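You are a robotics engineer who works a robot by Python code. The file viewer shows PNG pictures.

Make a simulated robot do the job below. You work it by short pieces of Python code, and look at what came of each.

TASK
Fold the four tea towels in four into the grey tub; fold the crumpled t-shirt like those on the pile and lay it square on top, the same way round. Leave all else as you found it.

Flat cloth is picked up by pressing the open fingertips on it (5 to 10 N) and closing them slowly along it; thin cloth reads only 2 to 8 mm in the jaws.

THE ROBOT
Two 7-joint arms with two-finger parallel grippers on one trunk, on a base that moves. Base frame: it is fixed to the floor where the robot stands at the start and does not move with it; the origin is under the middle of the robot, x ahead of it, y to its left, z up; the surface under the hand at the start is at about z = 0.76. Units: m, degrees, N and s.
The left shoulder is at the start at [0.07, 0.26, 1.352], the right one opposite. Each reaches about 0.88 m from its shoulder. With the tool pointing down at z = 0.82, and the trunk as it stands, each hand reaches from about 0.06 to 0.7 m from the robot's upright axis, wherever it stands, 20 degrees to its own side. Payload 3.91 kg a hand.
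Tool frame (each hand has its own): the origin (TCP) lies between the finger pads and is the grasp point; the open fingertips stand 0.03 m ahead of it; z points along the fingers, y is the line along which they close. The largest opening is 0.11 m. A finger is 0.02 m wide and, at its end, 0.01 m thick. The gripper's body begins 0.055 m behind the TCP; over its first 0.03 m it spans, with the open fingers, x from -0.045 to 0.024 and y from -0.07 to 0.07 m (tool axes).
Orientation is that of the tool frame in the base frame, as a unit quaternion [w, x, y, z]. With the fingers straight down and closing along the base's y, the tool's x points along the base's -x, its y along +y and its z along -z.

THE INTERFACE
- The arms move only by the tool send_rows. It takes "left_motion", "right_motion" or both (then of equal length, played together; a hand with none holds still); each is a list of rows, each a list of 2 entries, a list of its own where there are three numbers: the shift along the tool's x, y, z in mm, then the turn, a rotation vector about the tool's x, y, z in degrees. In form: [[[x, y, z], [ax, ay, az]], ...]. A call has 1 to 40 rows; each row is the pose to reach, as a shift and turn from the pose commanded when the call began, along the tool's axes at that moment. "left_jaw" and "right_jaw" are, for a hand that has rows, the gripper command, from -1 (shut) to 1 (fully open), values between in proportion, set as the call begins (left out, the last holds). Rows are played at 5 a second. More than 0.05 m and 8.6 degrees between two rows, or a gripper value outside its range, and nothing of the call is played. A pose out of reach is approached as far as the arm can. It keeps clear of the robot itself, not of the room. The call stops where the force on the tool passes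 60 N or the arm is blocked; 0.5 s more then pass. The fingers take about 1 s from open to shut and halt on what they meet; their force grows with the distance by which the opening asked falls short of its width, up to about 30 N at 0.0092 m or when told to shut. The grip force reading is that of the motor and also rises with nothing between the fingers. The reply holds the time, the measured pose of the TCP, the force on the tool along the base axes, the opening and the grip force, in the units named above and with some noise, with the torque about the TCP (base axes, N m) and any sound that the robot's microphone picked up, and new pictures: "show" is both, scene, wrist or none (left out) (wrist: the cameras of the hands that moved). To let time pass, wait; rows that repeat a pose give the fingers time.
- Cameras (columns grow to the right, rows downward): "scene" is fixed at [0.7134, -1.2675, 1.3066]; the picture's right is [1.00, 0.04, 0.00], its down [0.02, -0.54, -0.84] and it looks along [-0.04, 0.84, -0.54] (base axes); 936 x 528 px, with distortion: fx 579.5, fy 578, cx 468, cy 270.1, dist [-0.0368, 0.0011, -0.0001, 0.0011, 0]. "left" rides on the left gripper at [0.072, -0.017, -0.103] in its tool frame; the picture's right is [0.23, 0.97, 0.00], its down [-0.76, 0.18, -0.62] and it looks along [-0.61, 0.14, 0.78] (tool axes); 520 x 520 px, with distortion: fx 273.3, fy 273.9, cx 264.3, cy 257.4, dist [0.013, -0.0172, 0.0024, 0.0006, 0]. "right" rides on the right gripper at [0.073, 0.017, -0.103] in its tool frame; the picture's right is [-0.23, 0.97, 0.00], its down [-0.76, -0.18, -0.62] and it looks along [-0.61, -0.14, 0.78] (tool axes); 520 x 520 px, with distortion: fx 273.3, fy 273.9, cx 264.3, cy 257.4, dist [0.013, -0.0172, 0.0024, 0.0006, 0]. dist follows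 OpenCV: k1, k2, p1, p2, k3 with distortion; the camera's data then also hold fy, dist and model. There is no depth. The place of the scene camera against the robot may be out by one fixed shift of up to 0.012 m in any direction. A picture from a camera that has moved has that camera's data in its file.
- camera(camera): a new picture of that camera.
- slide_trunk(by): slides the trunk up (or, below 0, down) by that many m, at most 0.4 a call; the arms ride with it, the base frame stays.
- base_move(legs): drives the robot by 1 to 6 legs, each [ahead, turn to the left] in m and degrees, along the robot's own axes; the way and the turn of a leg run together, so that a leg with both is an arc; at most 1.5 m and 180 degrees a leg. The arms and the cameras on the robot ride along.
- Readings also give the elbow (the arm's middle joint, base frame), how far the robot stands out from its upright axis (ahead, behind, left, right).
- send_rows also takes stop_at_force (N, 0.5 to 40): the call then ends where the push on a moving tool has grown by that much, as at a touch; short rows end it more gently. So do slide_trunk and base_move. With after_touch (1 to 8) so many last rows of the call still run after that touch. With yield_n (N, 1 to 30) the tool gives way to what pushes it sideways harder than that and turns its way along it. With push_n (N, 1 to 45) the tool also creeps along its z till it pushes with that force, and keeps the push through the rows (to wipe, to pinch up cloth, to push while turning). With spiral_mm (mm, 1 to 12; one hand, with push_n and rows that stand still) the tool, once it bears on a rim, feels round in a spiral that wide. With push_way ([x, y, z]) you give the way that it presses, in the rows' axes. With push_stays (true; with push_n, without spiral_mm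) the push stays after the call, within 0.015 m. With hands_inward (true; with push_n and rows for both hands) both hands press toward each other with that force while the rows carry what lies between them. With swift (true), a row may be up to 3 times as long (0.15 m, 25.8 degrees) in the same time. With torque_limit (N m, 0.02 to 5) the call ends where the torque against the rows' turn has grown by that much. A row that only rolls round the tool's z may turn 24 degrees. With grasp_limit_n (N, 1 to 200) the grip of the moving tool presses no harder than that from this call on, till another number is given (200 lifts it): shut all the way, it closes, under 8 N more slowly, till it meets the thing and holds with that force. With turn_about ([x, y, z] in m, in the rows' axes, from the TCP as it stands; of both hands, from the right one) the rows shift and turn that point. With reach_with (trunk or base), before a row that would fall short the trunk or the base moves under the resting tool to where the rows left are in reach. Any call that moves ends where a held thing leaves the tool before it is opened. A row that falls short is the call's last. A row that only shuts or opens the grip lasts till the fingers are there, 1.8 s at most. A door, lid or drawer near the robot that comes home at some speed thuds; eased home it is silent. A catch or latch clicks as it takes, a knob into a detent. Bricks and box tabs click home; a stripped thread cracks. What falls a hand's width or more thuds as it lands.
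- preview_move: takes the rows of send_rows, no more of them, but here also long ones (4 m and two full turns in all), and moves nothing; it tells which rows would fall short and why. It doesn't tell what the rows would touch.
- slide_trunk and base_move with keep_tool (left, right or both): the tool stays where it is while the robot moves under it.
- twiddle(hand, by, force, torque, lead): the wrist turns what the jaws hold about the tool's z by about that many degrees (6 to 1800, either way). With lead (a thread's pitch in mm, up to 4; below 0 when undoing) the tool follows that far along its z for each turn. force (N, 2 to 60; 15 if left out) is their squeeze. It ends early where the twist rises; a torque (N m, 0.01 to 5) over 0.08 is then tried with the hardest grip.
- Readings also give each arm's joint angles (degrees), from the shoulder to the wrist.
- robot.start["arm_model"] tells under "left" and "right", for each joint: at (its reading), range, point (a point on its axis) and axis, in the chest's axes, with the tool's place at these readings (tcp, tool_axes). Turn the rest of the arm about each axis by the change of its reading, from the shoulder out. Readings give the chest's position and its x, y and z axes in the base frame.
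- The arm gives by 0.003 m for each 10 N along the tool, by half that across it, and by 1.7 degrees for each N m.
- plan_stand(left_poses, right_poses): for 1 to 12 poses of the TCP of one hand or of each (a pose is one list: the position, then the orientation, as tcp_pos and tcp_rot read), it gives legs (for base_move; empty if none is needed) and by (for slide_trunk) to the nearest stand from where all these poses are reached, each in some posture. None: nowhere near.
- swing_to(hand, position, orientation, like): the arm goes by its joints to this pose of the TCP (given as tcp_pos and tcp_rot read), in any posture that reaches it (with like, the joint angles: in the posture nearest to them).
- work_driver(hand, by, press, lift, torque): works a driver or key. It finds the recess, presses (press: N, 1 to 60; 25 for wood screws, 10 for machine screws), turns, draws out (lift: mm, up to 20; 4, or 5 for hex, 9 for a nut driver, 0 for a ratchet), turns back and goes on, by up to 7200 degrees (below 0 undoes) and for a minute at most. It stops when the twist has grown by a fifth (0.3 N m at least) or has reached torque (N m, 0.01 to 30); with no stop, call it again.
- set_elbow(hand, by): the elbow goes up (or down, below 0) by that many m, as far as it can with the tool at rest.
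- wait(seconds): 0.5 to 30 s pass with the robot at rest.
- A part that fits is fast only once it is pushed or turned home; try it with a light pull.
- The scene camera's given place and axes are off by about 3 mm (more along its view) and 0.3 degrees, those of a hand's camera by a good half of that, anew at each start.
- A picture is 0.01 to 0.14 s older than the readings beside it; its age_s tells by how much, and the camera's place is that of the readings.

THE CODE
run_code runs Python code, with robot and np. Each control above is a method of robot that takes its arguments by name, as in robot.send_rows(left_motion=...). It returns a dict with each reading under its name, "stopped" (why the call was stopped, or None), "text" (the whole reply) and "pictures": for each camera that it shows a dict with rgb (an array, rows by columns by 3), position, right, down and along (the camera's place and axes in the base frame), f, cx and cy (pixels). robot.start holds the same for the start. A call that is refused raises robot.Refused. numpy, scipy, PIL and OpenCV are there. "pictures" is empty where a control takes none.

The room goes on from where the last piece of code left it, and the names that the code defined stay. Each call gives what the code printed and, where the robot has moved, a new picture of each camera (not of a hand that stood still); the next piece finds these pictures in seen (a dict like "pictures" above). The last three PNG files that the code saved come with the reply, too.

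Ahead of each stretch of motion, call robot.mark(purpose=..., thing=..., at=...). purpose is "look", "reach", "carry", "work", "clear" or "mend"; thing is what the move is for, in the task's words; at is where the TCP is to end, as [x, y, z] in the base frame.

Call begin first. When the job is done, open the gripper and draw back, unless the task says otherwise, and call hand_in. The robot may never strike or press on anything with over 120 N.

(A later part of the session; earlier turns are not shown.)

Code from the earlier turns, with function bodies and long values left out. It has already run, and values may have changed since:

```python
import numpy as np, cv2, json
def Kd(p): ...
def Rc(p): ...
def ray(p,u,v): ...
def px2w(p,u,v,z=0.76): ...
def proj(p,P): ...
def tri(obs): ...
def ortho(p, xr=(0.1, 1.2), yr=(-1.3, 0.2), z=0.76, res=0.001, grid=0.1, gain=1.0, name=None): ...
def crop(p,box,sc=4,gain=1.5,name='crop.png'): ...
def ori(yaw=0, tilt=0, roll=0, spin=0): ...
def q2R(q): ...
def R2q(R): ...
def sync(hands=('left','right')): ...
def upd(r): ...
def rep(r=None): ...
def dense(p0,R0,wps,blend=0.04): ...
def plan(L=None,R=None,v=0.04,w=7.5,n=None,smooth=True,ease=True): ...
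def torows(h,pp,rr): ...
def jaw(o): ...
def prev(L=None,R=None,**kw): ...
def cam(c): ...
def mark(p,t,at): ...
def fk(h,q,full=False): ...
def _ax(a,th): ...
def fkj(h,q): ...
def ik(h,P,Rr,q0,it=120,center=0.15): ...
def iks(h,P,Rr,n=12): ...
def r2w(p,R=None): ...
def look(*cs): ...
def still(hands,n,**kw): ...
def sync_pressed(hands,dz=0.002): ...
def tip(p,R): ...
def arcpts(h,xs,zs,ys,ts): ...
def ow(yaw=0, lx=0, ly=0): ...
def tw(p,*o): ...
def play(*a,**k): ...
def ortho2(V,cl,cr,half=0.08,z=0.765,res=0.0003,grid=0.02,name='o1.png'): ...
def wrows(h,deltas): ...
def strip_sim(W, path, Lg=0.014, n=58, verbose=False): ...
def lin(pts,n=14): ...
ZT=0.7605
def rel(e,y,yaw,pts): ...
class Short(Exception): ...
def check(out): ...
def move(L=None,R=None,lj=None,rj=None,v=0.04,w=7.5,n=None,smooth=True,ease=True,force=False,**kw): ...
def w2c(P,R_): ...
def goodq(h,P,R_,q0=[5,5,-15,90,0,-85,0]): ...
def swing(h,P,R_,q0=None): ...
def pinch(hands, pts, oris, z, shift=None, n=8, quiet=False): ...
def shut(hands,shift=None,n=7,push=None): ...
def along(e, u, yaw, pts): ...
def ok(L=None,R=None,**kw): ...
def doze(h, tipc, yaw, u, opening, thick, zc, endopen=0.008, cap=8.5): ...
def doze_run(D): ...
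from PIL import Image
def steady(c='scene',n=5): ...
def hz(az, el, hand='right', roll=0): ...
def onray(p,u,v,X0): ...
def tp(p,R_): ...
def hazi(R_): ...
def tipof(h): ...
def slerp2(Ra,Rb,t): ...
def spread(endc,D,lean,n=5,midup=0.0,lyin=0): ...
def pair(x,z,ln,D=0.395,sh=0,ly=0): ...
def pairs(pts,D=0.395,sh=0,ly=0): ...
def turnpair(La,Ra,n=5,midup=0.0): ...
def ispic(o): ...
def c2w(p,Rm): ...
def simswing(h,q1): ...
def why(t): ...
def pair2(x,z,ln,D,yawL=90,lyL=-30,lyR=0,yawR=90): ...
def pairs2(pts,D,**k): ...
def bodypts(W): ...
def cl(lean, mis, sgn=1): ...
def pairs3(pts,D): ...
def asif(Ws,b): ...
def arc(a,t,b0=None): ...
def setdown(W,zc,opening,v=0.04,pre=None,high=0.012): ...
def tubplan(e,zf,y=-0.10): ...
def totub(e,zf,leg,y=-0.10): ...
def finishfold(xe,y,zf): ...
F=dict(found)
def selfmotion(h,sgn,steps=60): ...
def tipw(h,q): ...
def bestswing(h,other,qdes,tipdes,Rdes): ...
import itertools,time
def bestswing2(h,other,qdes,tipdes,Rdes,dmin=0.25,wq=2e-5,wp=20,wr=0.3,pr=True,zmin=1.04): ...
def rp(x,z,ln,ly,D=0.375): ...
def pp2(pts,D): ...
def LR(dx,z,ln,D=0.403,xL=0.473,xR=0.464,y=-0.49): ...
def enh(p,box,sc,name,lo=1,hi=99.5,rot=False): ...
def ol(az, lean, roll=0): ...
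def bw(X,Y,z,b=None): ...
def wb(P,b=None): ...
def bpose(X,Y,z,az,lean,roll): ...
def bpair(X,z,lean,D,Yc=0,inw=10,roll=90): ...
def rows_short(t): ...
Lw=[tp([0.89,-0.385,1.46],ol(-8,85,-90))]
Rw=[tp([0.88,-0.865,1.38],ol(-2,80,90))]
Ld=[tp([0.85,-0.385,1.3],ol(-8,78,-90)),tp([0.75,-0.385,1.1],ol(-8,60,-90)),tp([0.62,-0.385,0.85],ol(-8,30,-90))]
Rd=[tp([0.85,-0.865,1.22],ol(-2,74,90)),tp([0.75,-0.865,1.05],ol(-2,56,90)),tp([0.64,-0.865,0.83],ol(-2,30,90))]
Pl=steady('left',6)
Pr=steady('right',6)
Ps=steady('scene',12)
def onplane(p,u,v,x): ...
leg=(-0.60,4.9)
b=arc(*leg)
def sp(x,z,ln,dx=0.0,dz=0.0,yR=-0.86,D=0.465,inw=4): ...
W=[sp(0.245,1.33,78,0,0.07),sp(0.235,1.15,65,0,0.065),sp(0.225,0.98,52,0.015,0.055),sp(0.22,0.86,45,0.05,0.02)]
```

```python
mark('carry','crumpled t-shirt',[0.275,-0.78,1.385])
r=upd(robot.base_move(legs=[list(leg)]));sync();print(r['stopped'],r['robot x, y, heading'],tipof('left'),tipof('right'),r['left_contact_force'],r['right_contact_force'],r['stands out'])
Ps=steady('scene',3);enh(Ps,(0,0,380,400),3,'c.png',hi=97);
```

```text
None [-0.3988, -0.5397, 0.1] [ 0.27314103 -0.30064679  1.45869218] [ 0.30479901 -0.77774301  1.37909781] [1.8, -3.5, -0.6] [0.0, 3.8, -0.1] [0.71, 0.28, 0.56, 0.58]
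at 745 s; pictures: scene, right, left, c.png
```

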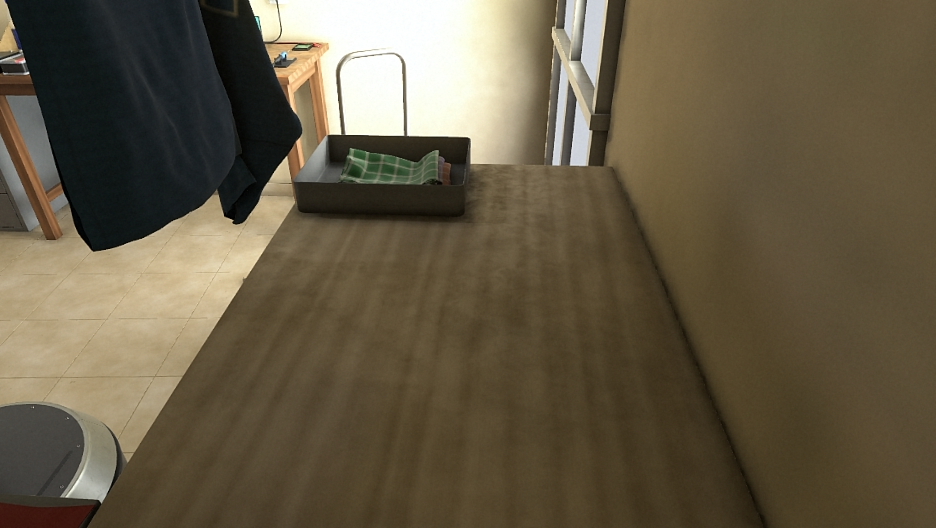

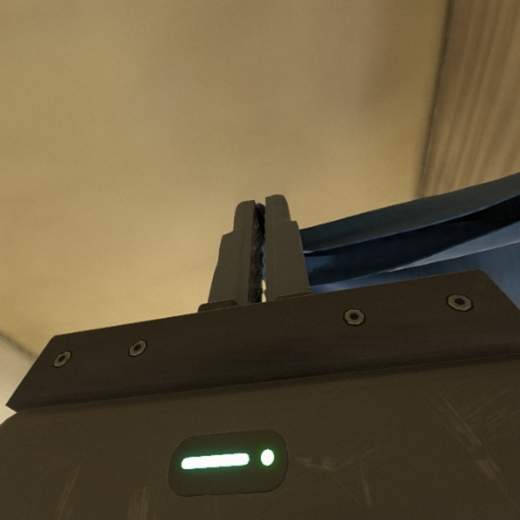

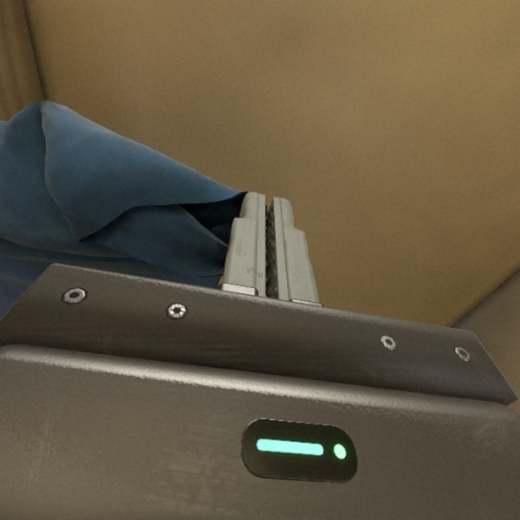

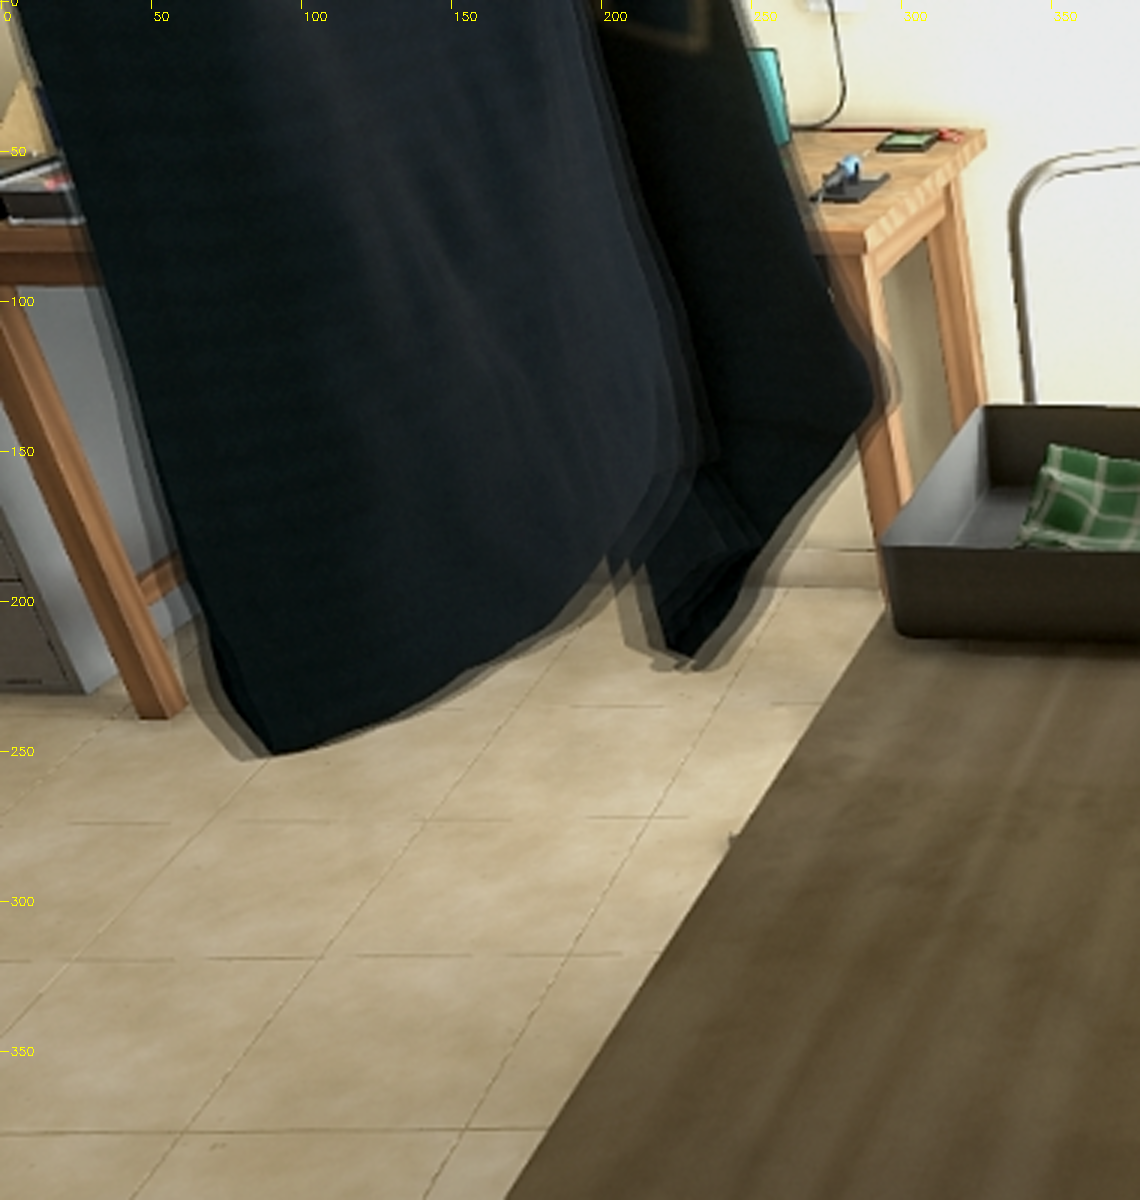

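```python
W=[sp(0.24,1.33,78,0,0.06,yR=-0.82),sp(0.225,1.15,65,0,0.05,yR=-0.85),sp(0.22,0.98,52,0.01,0.04,yR=-0.855),sp(0.22,0.87,45,0.025,0.02,yR=-0.855)]
mark('carry','crumpled t-shirt',W[-1][1][0])
move(L=[w[0] for w in W],R=[w[1] for w in W],v=0.03)
Ps=steady('scene',3);enh(Ps,(0,100,380,528),2,'c.png',hi=97);
```

```text
t 750.0 stopped None base [-0.3988, -0.5397, 0.1] chest z 1.4235
  left [ 0.2222 -0.3886  0.9121] z [ 0.71 -0.05 -0.71] F [0.7, -1.2, -0.4] open 0.0029 g 11.5 q [68.5, 19.0, -124.4, 79.3, -11.2, -47.8, 38.7] el [0.005, -0.184, 1.273]
  right [ 0.1988 -0.855   0.8914] z [ 0.71  0.   -0.7 ] F [-0.1, 1.9, -0.4] open 0.0044 g 30.2 q [51.2, 41.3, -101.8, 82.2, 2.6, -40.5, 7.1] el [-0.095, -1.03, 1.228]
at 750 s; pictures: scene, right, left, c.png
```

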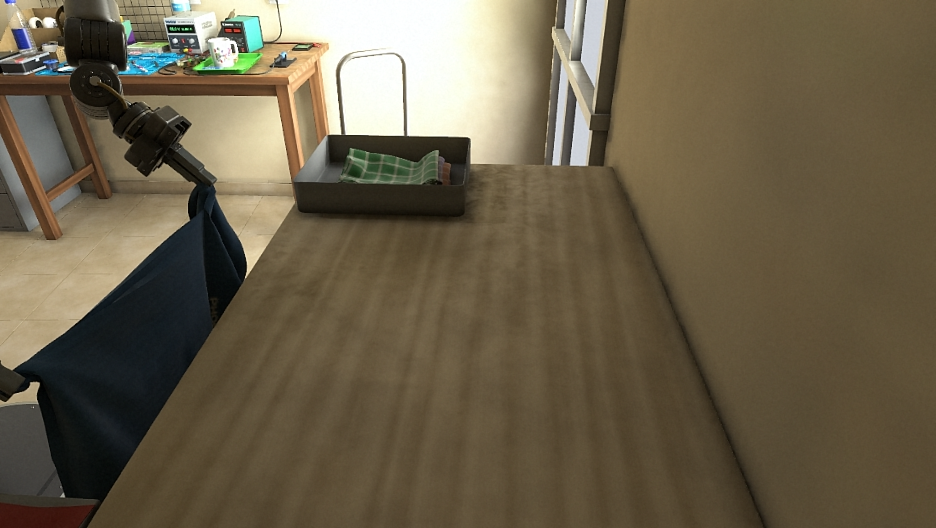

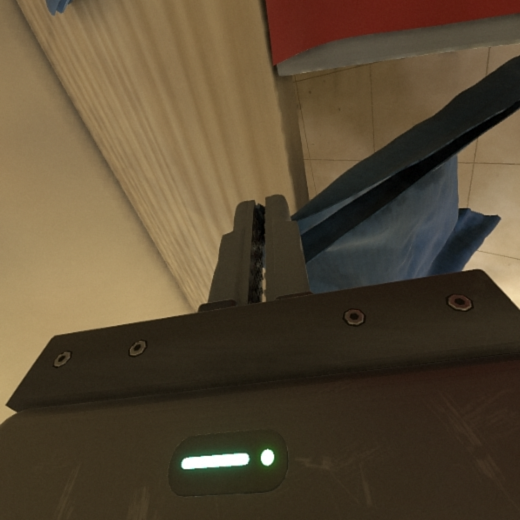

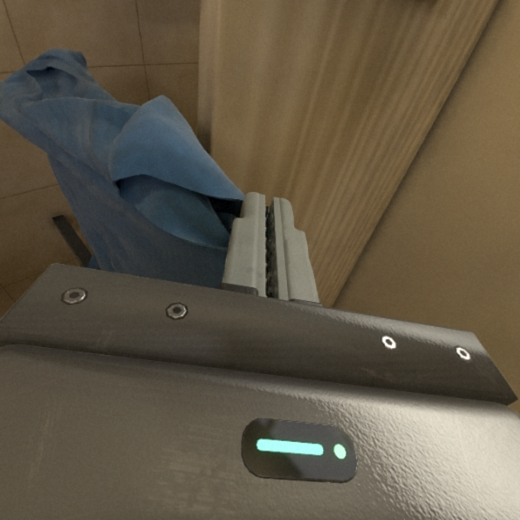

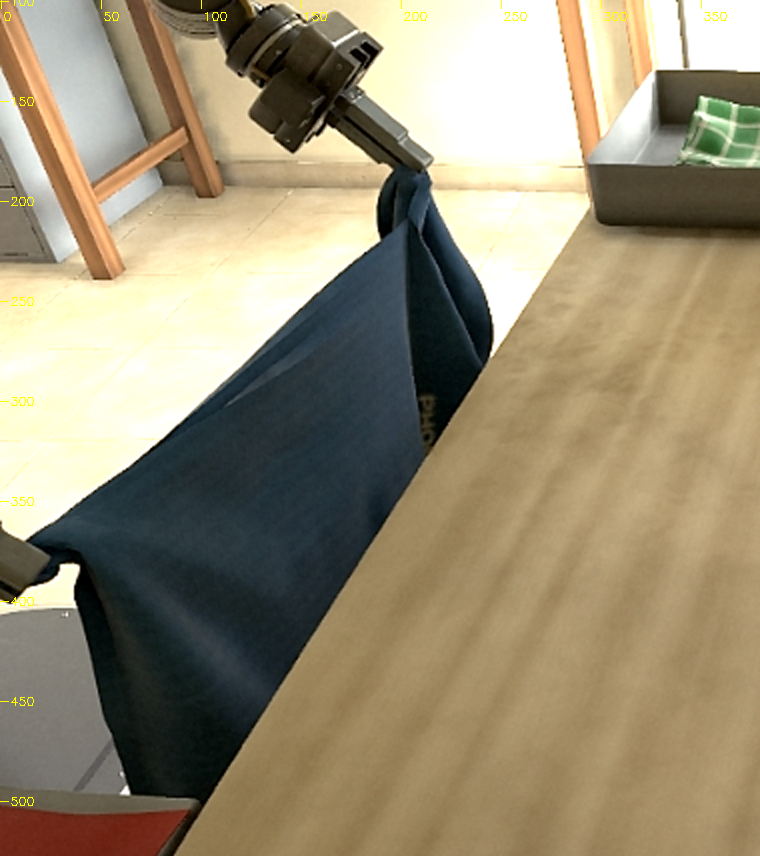

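```python
mark('work','crumpled t-shirt',[0.80,-0.87,0.89])
r=upd(robot.base_move(legs=[[0.45,0],[0.15,-3]]));sync();print(r['stopped'],r['robot x, y, heading'],tipof('left'),tipof('right'),r['left_contact_force'],r['right_contact_force'],r['left_opening'],r['right_opening'])
Ps=steady('scene',5);enh(Ps,(100,150,700,528),2,'c.png',hi=97);
```

```text
None [0.2004, -0.5447, -3.0] [ 0.8507477  -0.42682664  0.89008456] [ 0.80258112 -0.89008653  0.86998287] [0.5, -1.0, 0.1] [0.0, 1.8, -0.3] 0.0029 0.0044
at 755 s; pictures: scene, right, left, c.png
```

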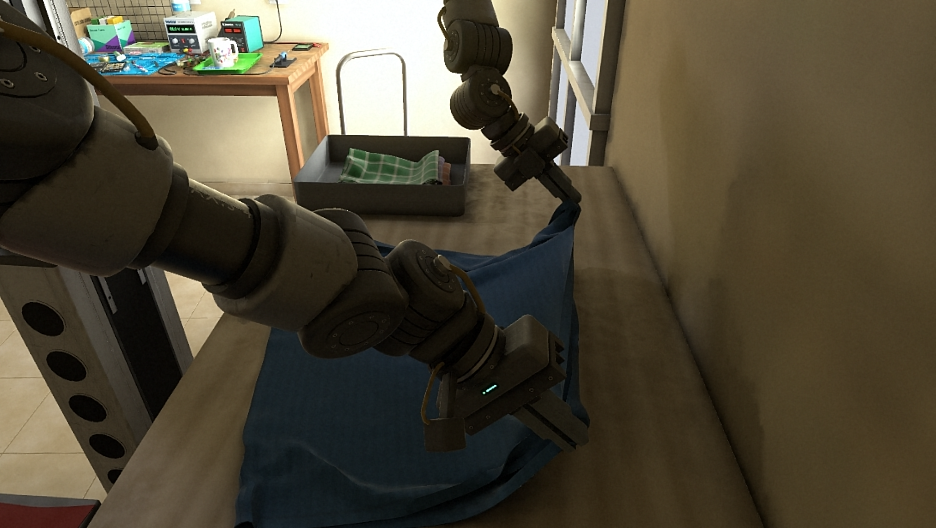

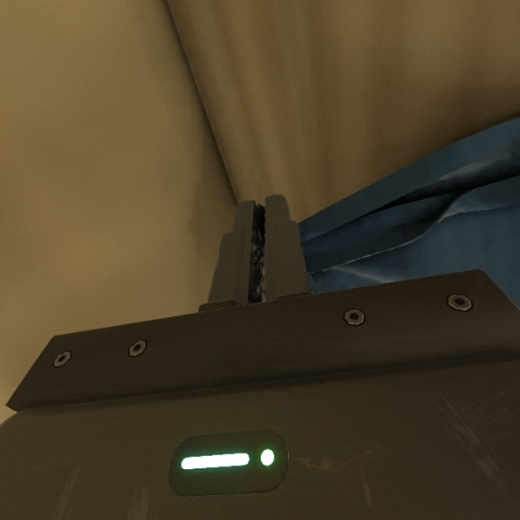

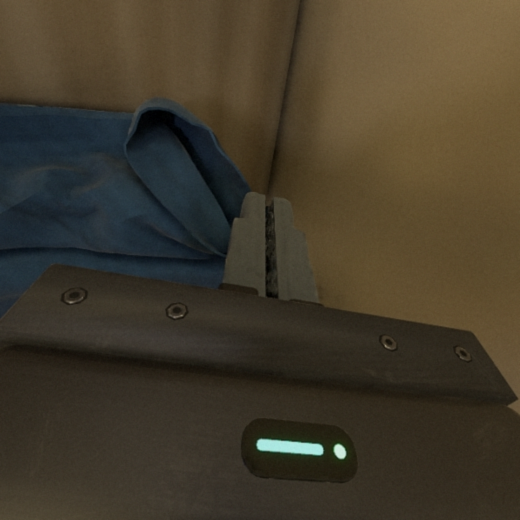

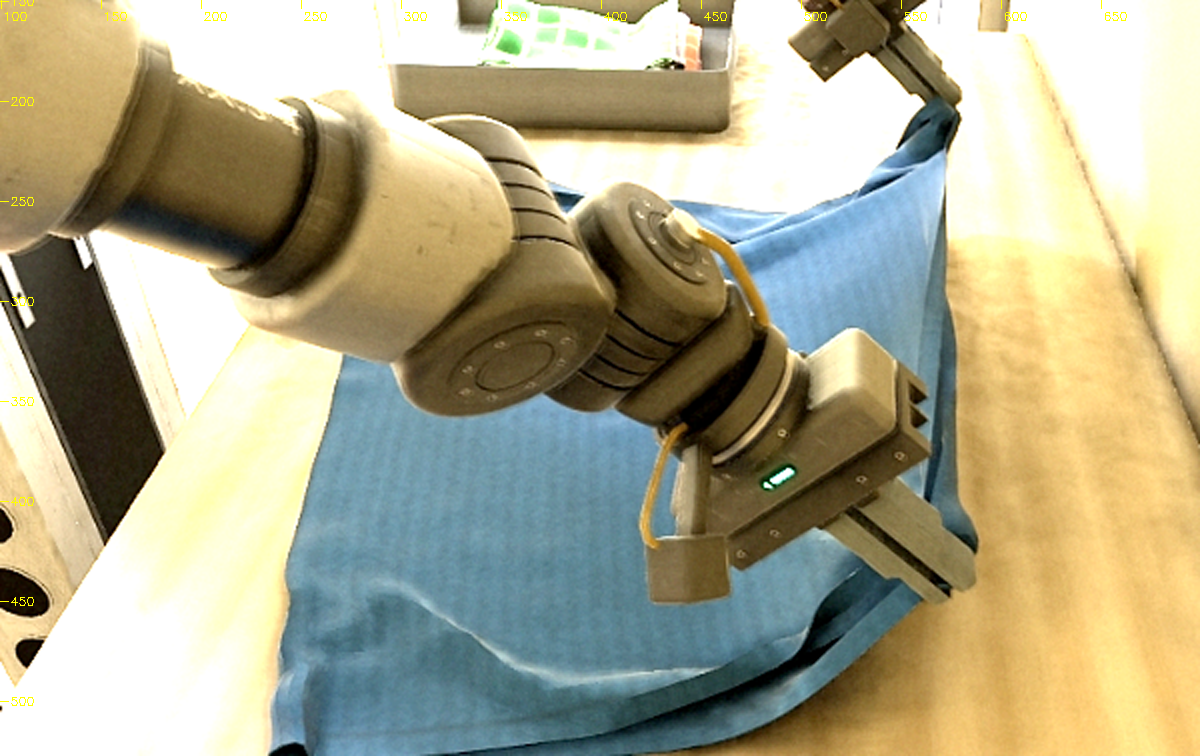

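```python
def enhp(p,lo=1,hi=98):
    im=p['rgb'].astype(np.float32);m=(im[...,2]>im[...,0]*1.25)&(im[...,2]>25);g=im.mean(2);a,b=np.percentile(g[m],[lo,hi])
    q=dict(p);q['rgb']=(np.clip((im-a*0.6)/(b*1.5-a*0.6),0,1)**0.8*255).astype(np.uint8);return q
Pl=steady('left',5);Pr=steady('right',5)
ortho(enhp(Ps),xr=(0.28,1.0),yr=(-1.0,-0.2),z=ZT+0.003,res=0.0008,grid=0.05,name='a.png')
ortho(enhp(Pl),xr=(0.45,1.0),yr=(-0.7,-0.2),z=ZT+0.003,res=0.0008,grid=0.05,name='b.png');
```

```text
at 756 s; pictures: a.png, b.png
```

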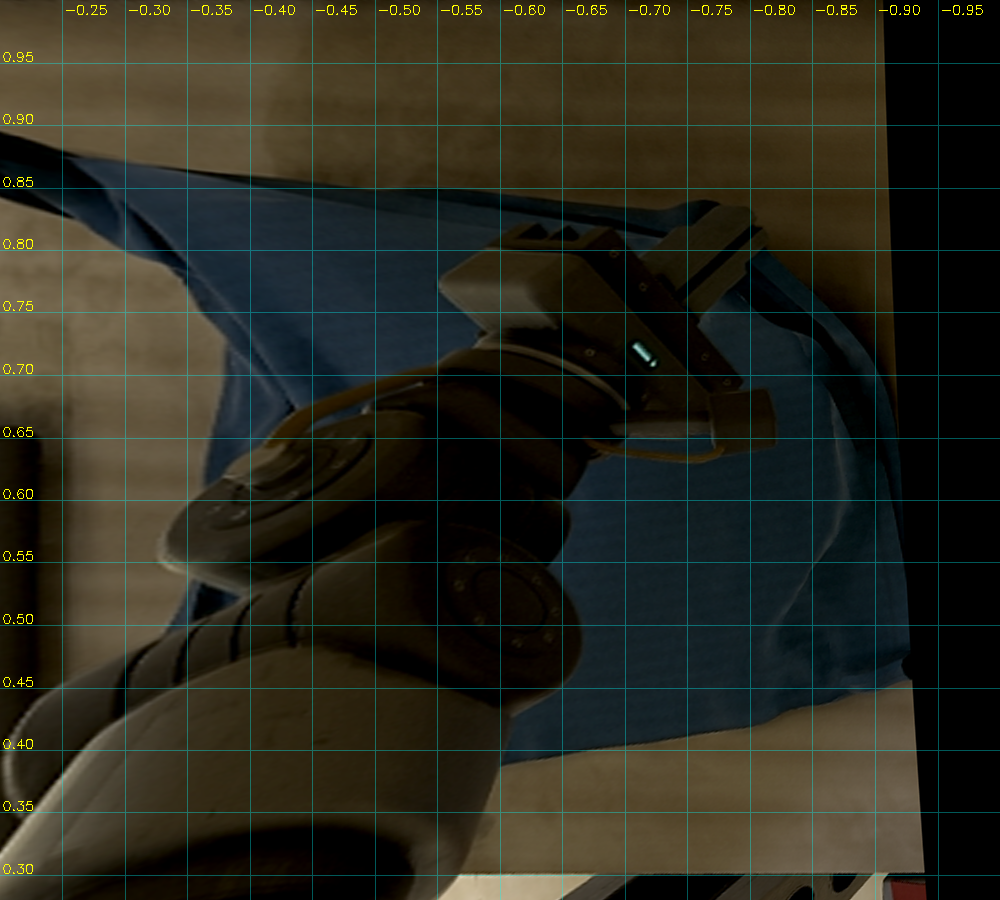

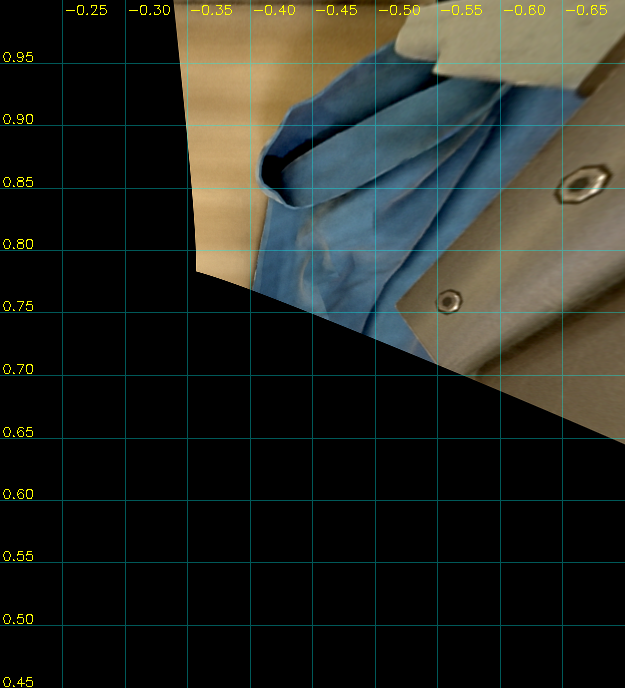

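```python
Lw=[tp([0.895,-0.435,0.84],ol(-6,46,-90)),tp([0.935,-0.445,0.775],ol(-6,46,-90))]
Rw=[tp([0.835,-0.895,0.825],ol(-3,43,90)),tp([0.865,-0.905,0.775],ol(-3,40,90))]
print(ok(L=Lw,R=Rw)[1])
```

```text
left hand would fall short: row 5, 6 (row 5: the arm is stretched; short by 0.009 m and 0.0 degrees; the last pose is in reach with the trunk moved by -0.15 m; with reach_with the robot looks for a place from which the rows are in reach)
at 756 s; pictures: scene
```

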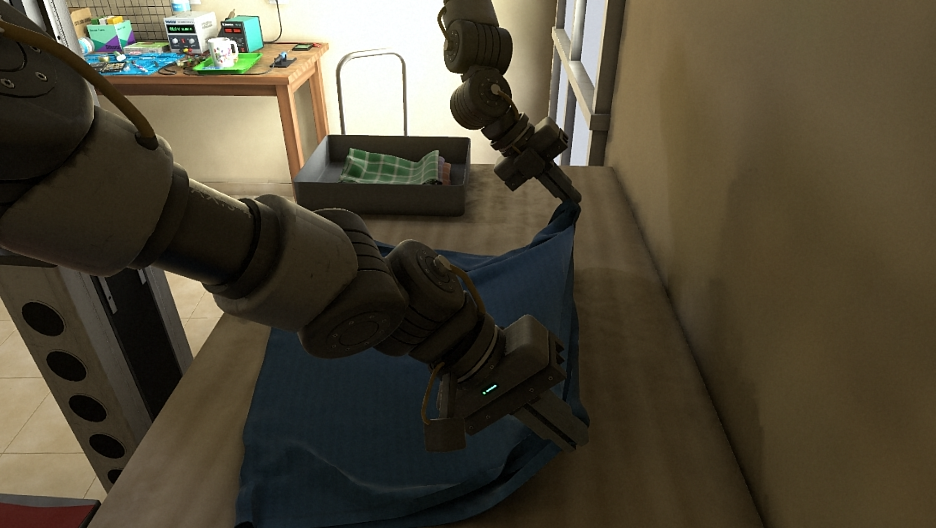

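```python
mark('work','crumpled t-shirt',Rw[-1][0])
r=upd(robot.base_move(legs=[[0.09,0]],keep_tool='both'));sync();print(r['stopped'],r['robot x, y, heading'],tipof('left'),tipof('right'))
move(L=Lw,R=Rw,v=0.02)
mark('clear','crumpled t-shirt',[0.78,-0.93,1.0])
still(('left','right'),2,left_jaw=jaw(0.025),right_jaw=jaw(0.025))
Lw=[tp([0.925,-0.42,0.80],ol(-6,44,-90)),tp([0.86,-0.37,0.90],ol(-6,30,-80)),tp([0.72,-0.33,1.02],ol(-6,12,-75))]
Rw=[tp([0.85,-0.93,0.795],ol(-3,40,90)),tp([0.80,-0.97,0.89],ol(-3,28,85)),tp([0.68,-1.0,1.02],ol(-3,12,80))]
print(rows_short(ok(L=Lw,R=Rw)[1]))
```

```text
None [0.2869, -0.5523, -3.0] [ 0.84783613 -0.42748704  0.89178025] [ 0.79943616 -0.89008732  0.87153852]
t 761.4 stopped None base [0.2869, -0.5523, -3.0] chest z 1.4236
  left [ 0.9154 -0.4432  0.795 ] z [ 0.72 -0.07 -0.69] F [0.1, -1.0, 0.6] open 0.0029 g 11.4 q [51.3, 7.7, -123.6, 47.0, 1.4, -35.9, 30.4] el [0.658, -0.284, 1.174]
  right [ 0.8455 -0.9038  0.7982] z [ 0.64 -0.03 -0.76] F [-0.1, 1.9, 0.6] open 0.0044 g 30.1 q [43.8, 34.2, -102.0, 64.3, 3.5, -30.0, 8.0] el [0.559, -1.013, 1.181]
OK
at 767 s; pictures: scene, right, left
```

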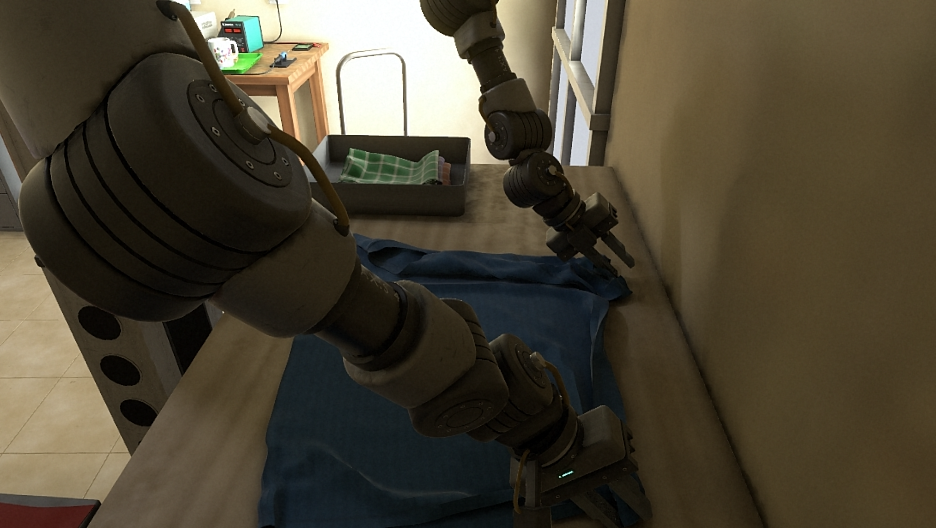

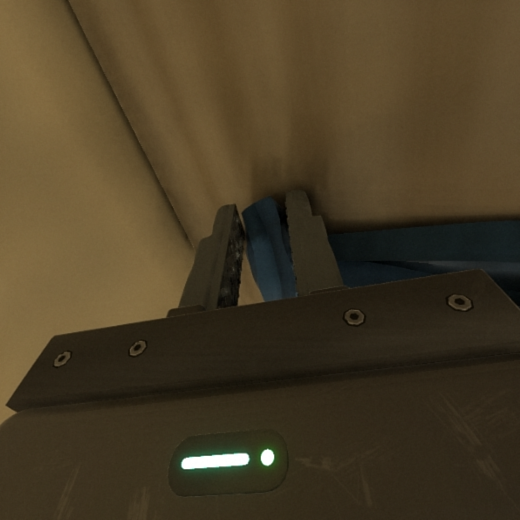

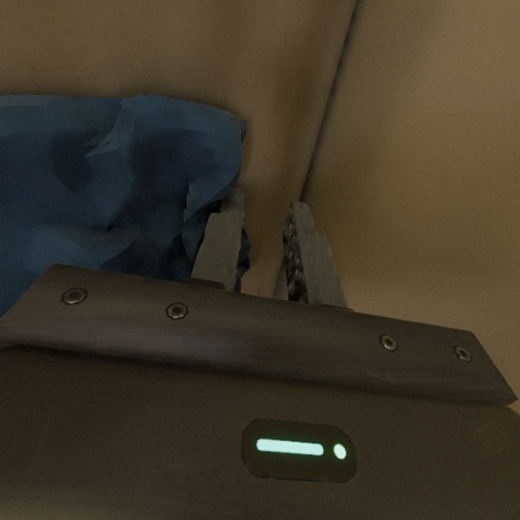

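```python
Lw=[tp([0.937,-0.425,0.795],ol(-6,44,-90)),tp([0.88,-0.37,0.90],ol(-6,30,-85)),tp([0.70,-0.33,1.04],ol(-6,8,-84))]
Rw=[tp([0.868,-0.935,0.785],ol(-3,40,90)),tp([0.82,-0.98,0.88],ol(-3,28,88)),tp([0.69,-0.99,1.04],ol(-3,8,90))]
move(L=Lw,R=Rw,v=0.04)
def views(name='a.png',xr=(0.28,1.0),yr=(-1.05,-0.2),z=ZT+0.004,n=5,split=-0.64,res=0.0008,grid=0.05):
    global Pl,Pr,Ps
    Pl=steady('left',n);Pr=steady('right',n);Ps=steady('scene',n)
    a=ortho(enhp(Pl),xr=xr,yr=yr,z=z,res=res,grid=grid);b=ortho(enhp(Pr),xr=xr,yr=yr,z=z,res=res,grid=grid)
    c=int((yr[1]-split)/res);a[:,c:]=b[:,c:];Image.fromarray(a).save(name)
views();ortho(enhp(Ps,hi=80),xr=(0.28,1.0),yr=(-1.05,-0.2),z=ZT+0.003,res=0.0008,grid=0.05,name='b.png');
```

```text
t 769.7 stopped None base [0.2869, -0.5523, -3.0] chest z 1.4233
  left [ 0.6978 -0.3293  1.0696] z [ 0.14 -0.02 -0.99] F [0.0, 0.4, -0.6] open 0.0249 g 0.0 q [90.7, 36.4, -115.0, 131.7, -70.7, -23.6, 95.6] el [0.704, -0.109, 1.414]
  right [ 0.6867 -0.9898  1.0696] z [ 0.14 -0.01 -0.99] F [0.1, 0.3, 0.6] open 0.0255 g 0.1 q [78.0, 67.1, -94.5, 119.3, -73.4, -18.1, 49.9] el [0.499, -1.159, 1.385]
at 770 s; pictures: scene, right, left, a.png, b.png
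```

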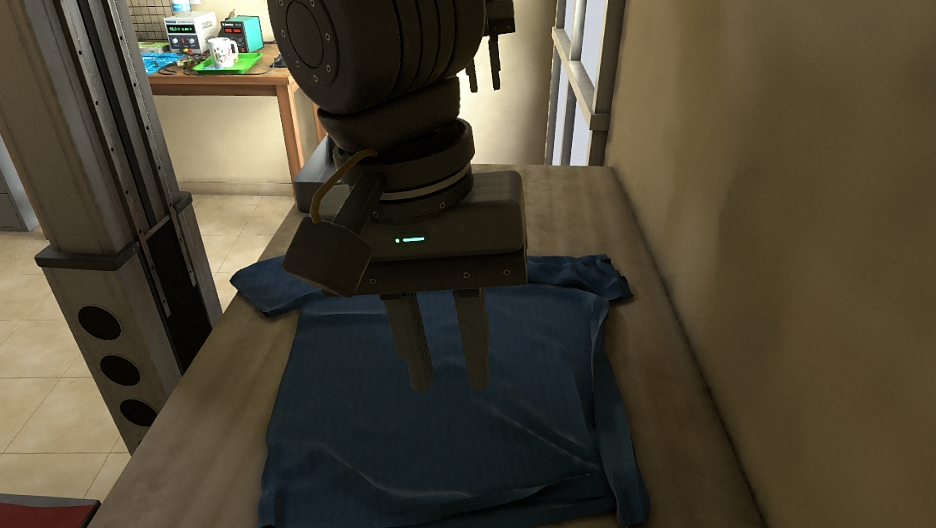

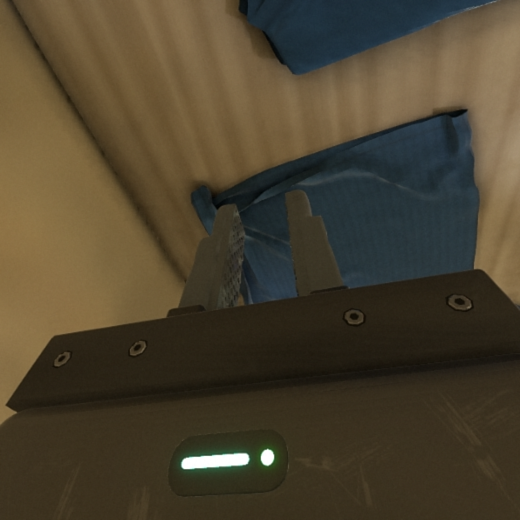

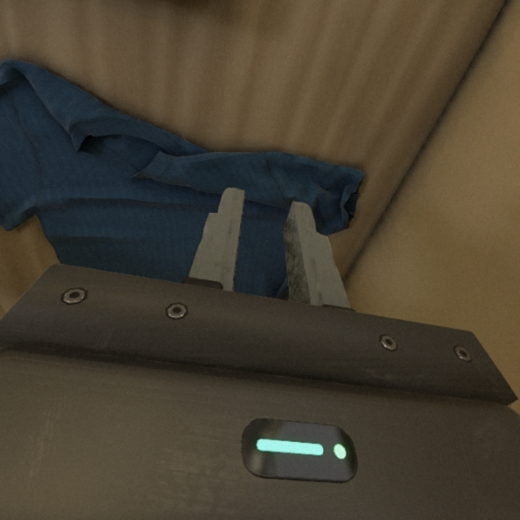

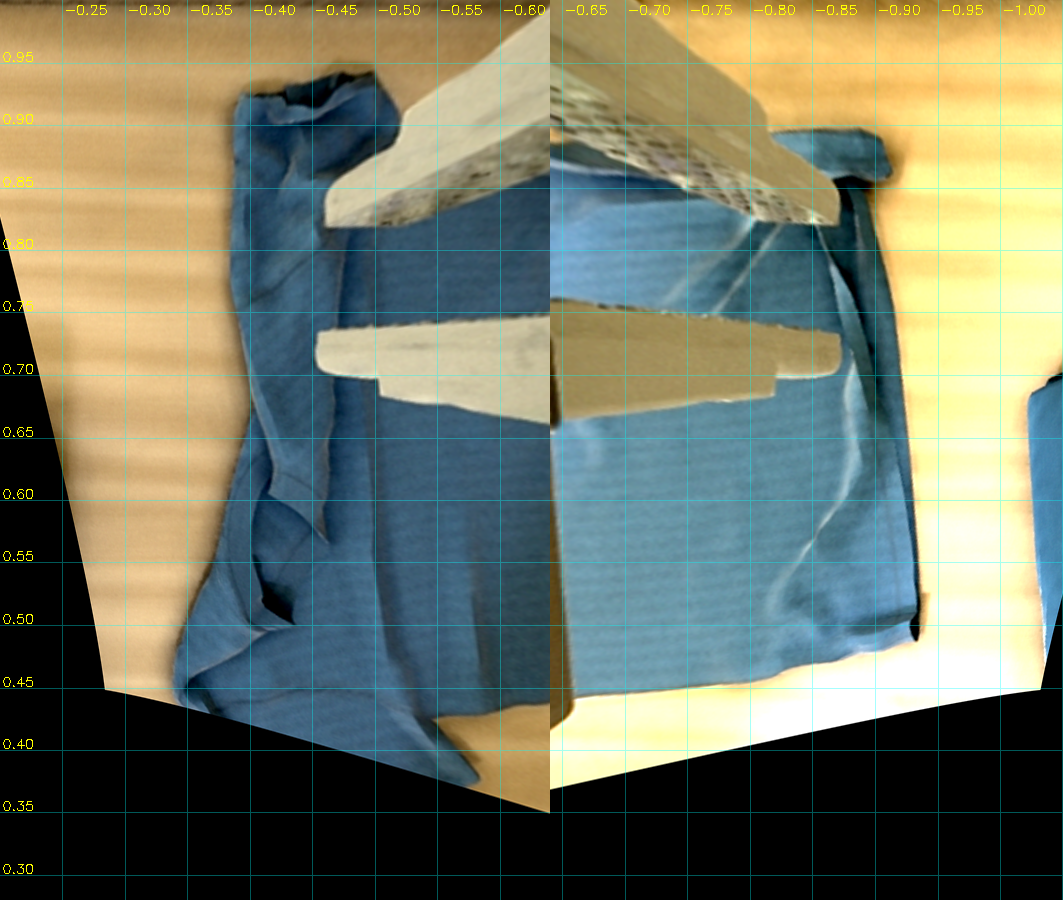

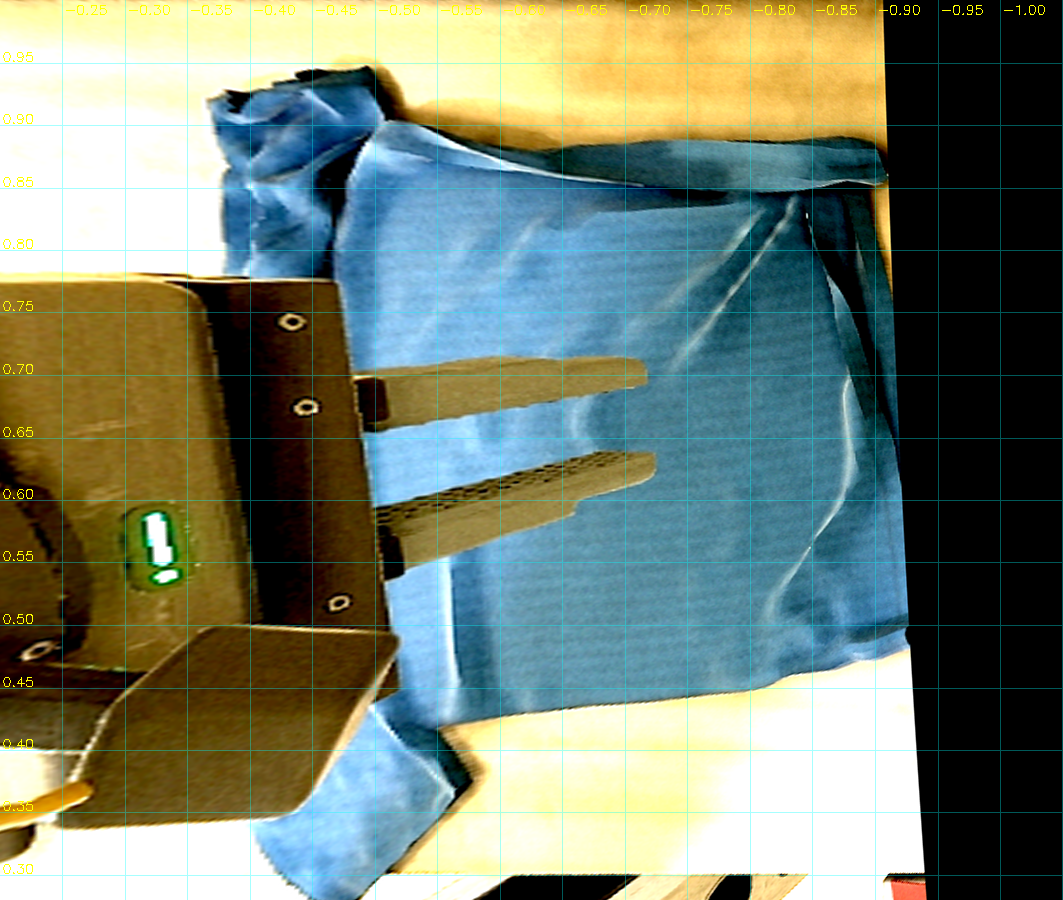

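```python
Pl=steady('left',15);Pr=steady('right',12);Ps=steady('scene',12);F['T5.left']=Pl;F['T5.right']=Pr;F['T5.scene']=Ps
def enh2(p,box,sc,name):
    im=p['rgb'][box[1]:box[3],box[0]:box[2]].astype(np.float32);m=(im[...,2]>im[...,0]*1.25);g=im[...,1:].mean(2);a,b=np.percentile(g[m],[0.5,99.5])
    o=np.clip((g-a)/(b-a)*0.85+0.05,0,1);o=np.stack([o*0.8,o*0.92,o],2)*255;o[~m]=im[~m]
    q=dict(p);full=p['rgb'].copy();full[box[1]:box[3],box[0]:box[2]]=o.astype(np.uint8);q['rgb']=full
    return crop(q,box,sc,1.0,name) if name else q
q=enh2(Pl,(0,0,520,520),1,None);ortho(q,xr=(0.36,0.98),yr=(-0.6,-0.28),z=ZT+0.01,res=0.0005,grid=0.05,name='a.png')
enh2(Ps,(500,240,660,340),7,'b.png');enh2(Ps,(440,380,670,528),5,'c.png');
```

```text
at 770 s; pictures: a.png, b.png, c.png
```

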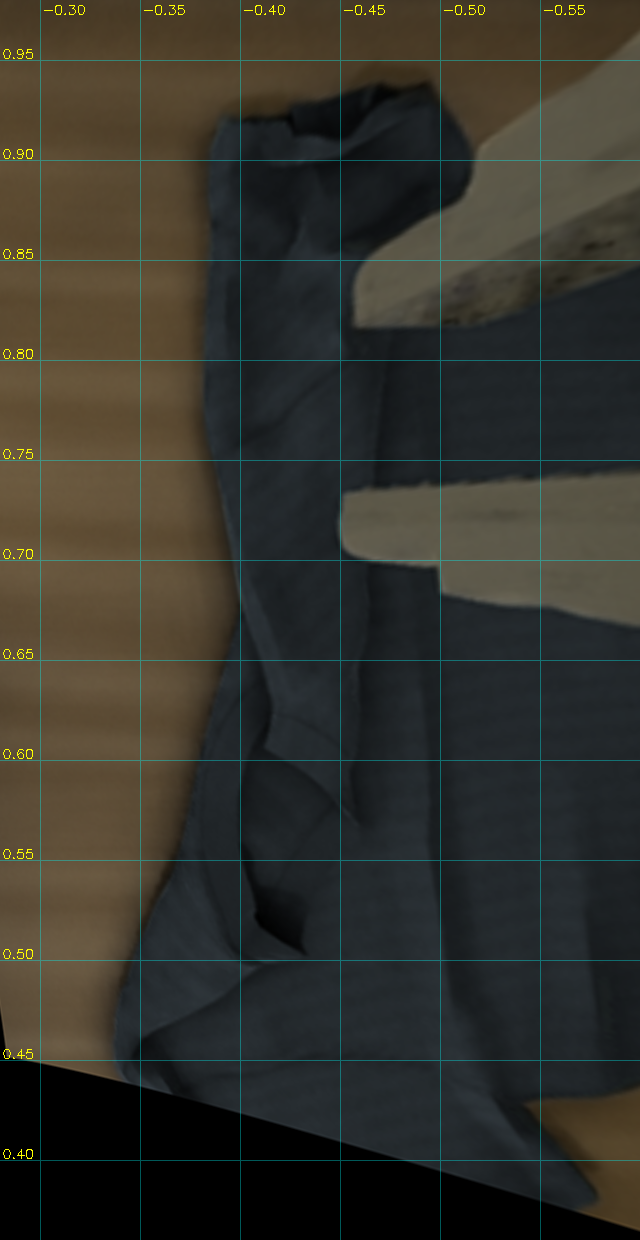

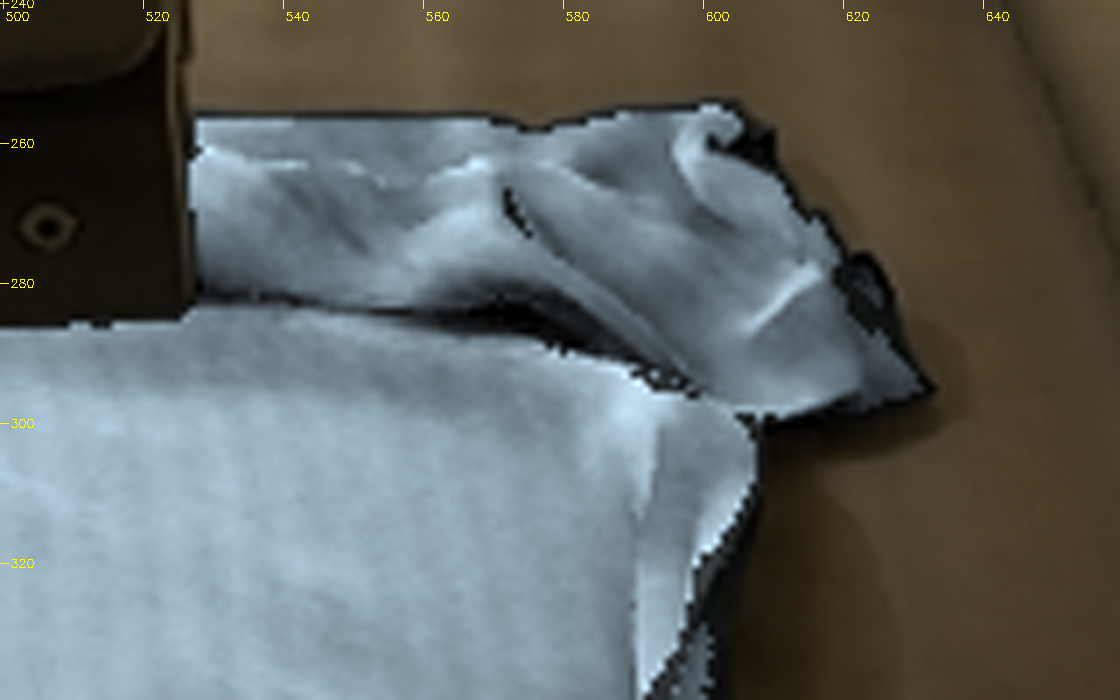

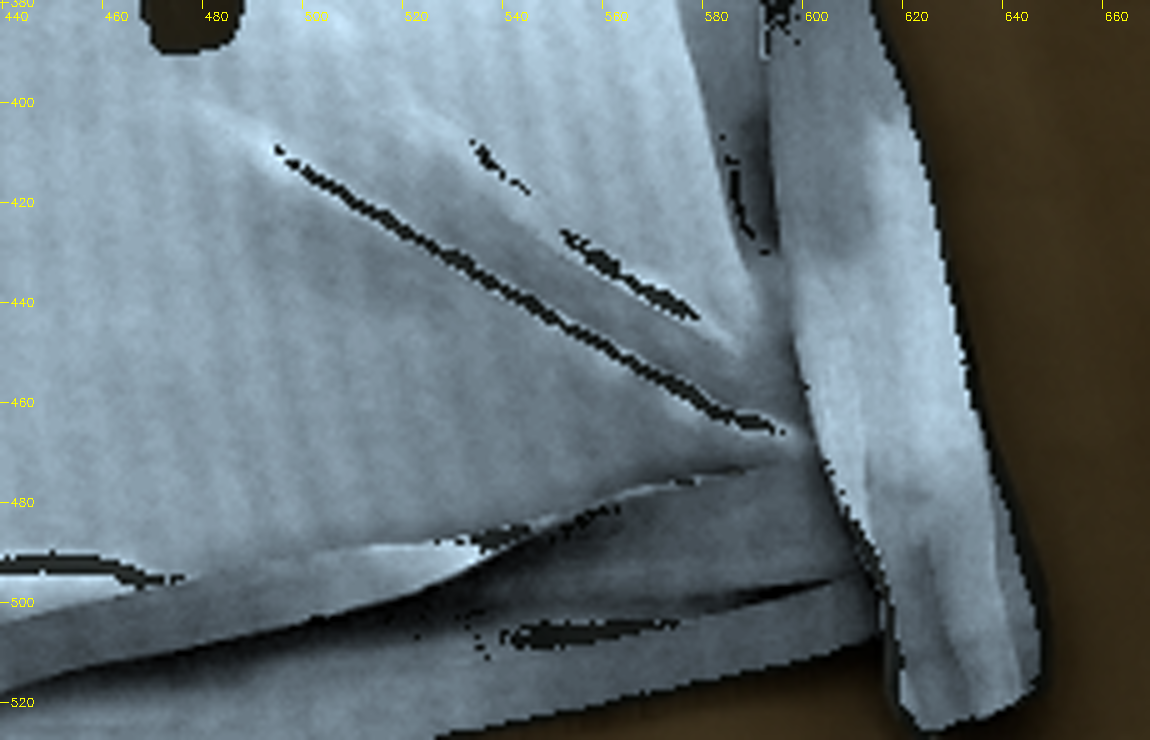

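```python
mark('reach','crumpled t-shirt',[0.87,-0.89,0.79])
r=upd(robot.slide_trunk(by=-0.12));sync()
Lw=[tw([0.765,-0.385,0.85],-10,0,-4)];Rw=[tw([0.865,-0.90,0.85],90,4,0)]
print(rows_short(ok(L=Lw+[tw([0.765,-0.395,0.758],0,0,-4)],R=Rw+[tw([0.88,-0.89,0.758],90,-4,0)])[1]))
move(L=Lw,R=Rw,lj=0.035,rj=0.045,v=0.04)
Pl=steady('left',10);Pr=steady('right',10);Ps=steady('scene',6);F['T6.left']=Pl;F['T6.right']=Pr
def enh3(p,lo=0.5,hi=99,box=None):
    im=p['rgb'].astype(np.float32);m=(im[...,2]>im[...,0]*1.2)
    if p['rgb'].shape[1]==520: m[310:]=False
    g=im[...,1:].mean(2);a,b=np.percentile(g[m],[lo,hi]);w=np.clip((im[...,2]/(im[...,0]+1)-0.95)/0.2,0,1)[...,None]
    o=np.clip((g-a)/(b-a)*0.85+0.08,0,1);o=np.stack([o*0.8,o*0.92,o],2)*255
    q=dict(p);q['rgb']=(w*o+(1-w)*255*(im/255)**0.7).astype(np.uint8);return q
ortho(enh3(Pl),xr=(0.62,0.98),yr=(-0.56,-0.28),z=ZT+0.006,res=0.0004,grid=0.02,name='a.png')
ortho(enh3(Pr),xr=(0.72,0.96),yr=(-0.96,-0.72),z=ZT+0.006,res=0.0003,grid=0.02,name='b.png');
```

```text
OK
t 774.7 stopped None base [0.2869, -0.5523, -3.0] chest z 1.3028
  left [ 0.7648 -0.3831  0.8789] z [-0.   -0.07 -1.  ] F [0.0, 0.7, -0.6] open 0.0348 g 0.0 q [79.0, 29.5, -107.0, 102.8, -66.0, -13.1, 154.2] el [0.716, -0.151, 1.228]
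  right [ 0.8631 -0.8992  0.8784] z [ 0.07  0.01 -1.  ] F [-0.1, 0.4, 0.7] open 0.0454 g 0.1 q [75.9, 33.9, -96.8, 71.5, -69.0, -8.4, 34.0] el [0.656, -1.016, 1.219]
at 775 s; pictures: scene, right, left, a.png, b.png
```

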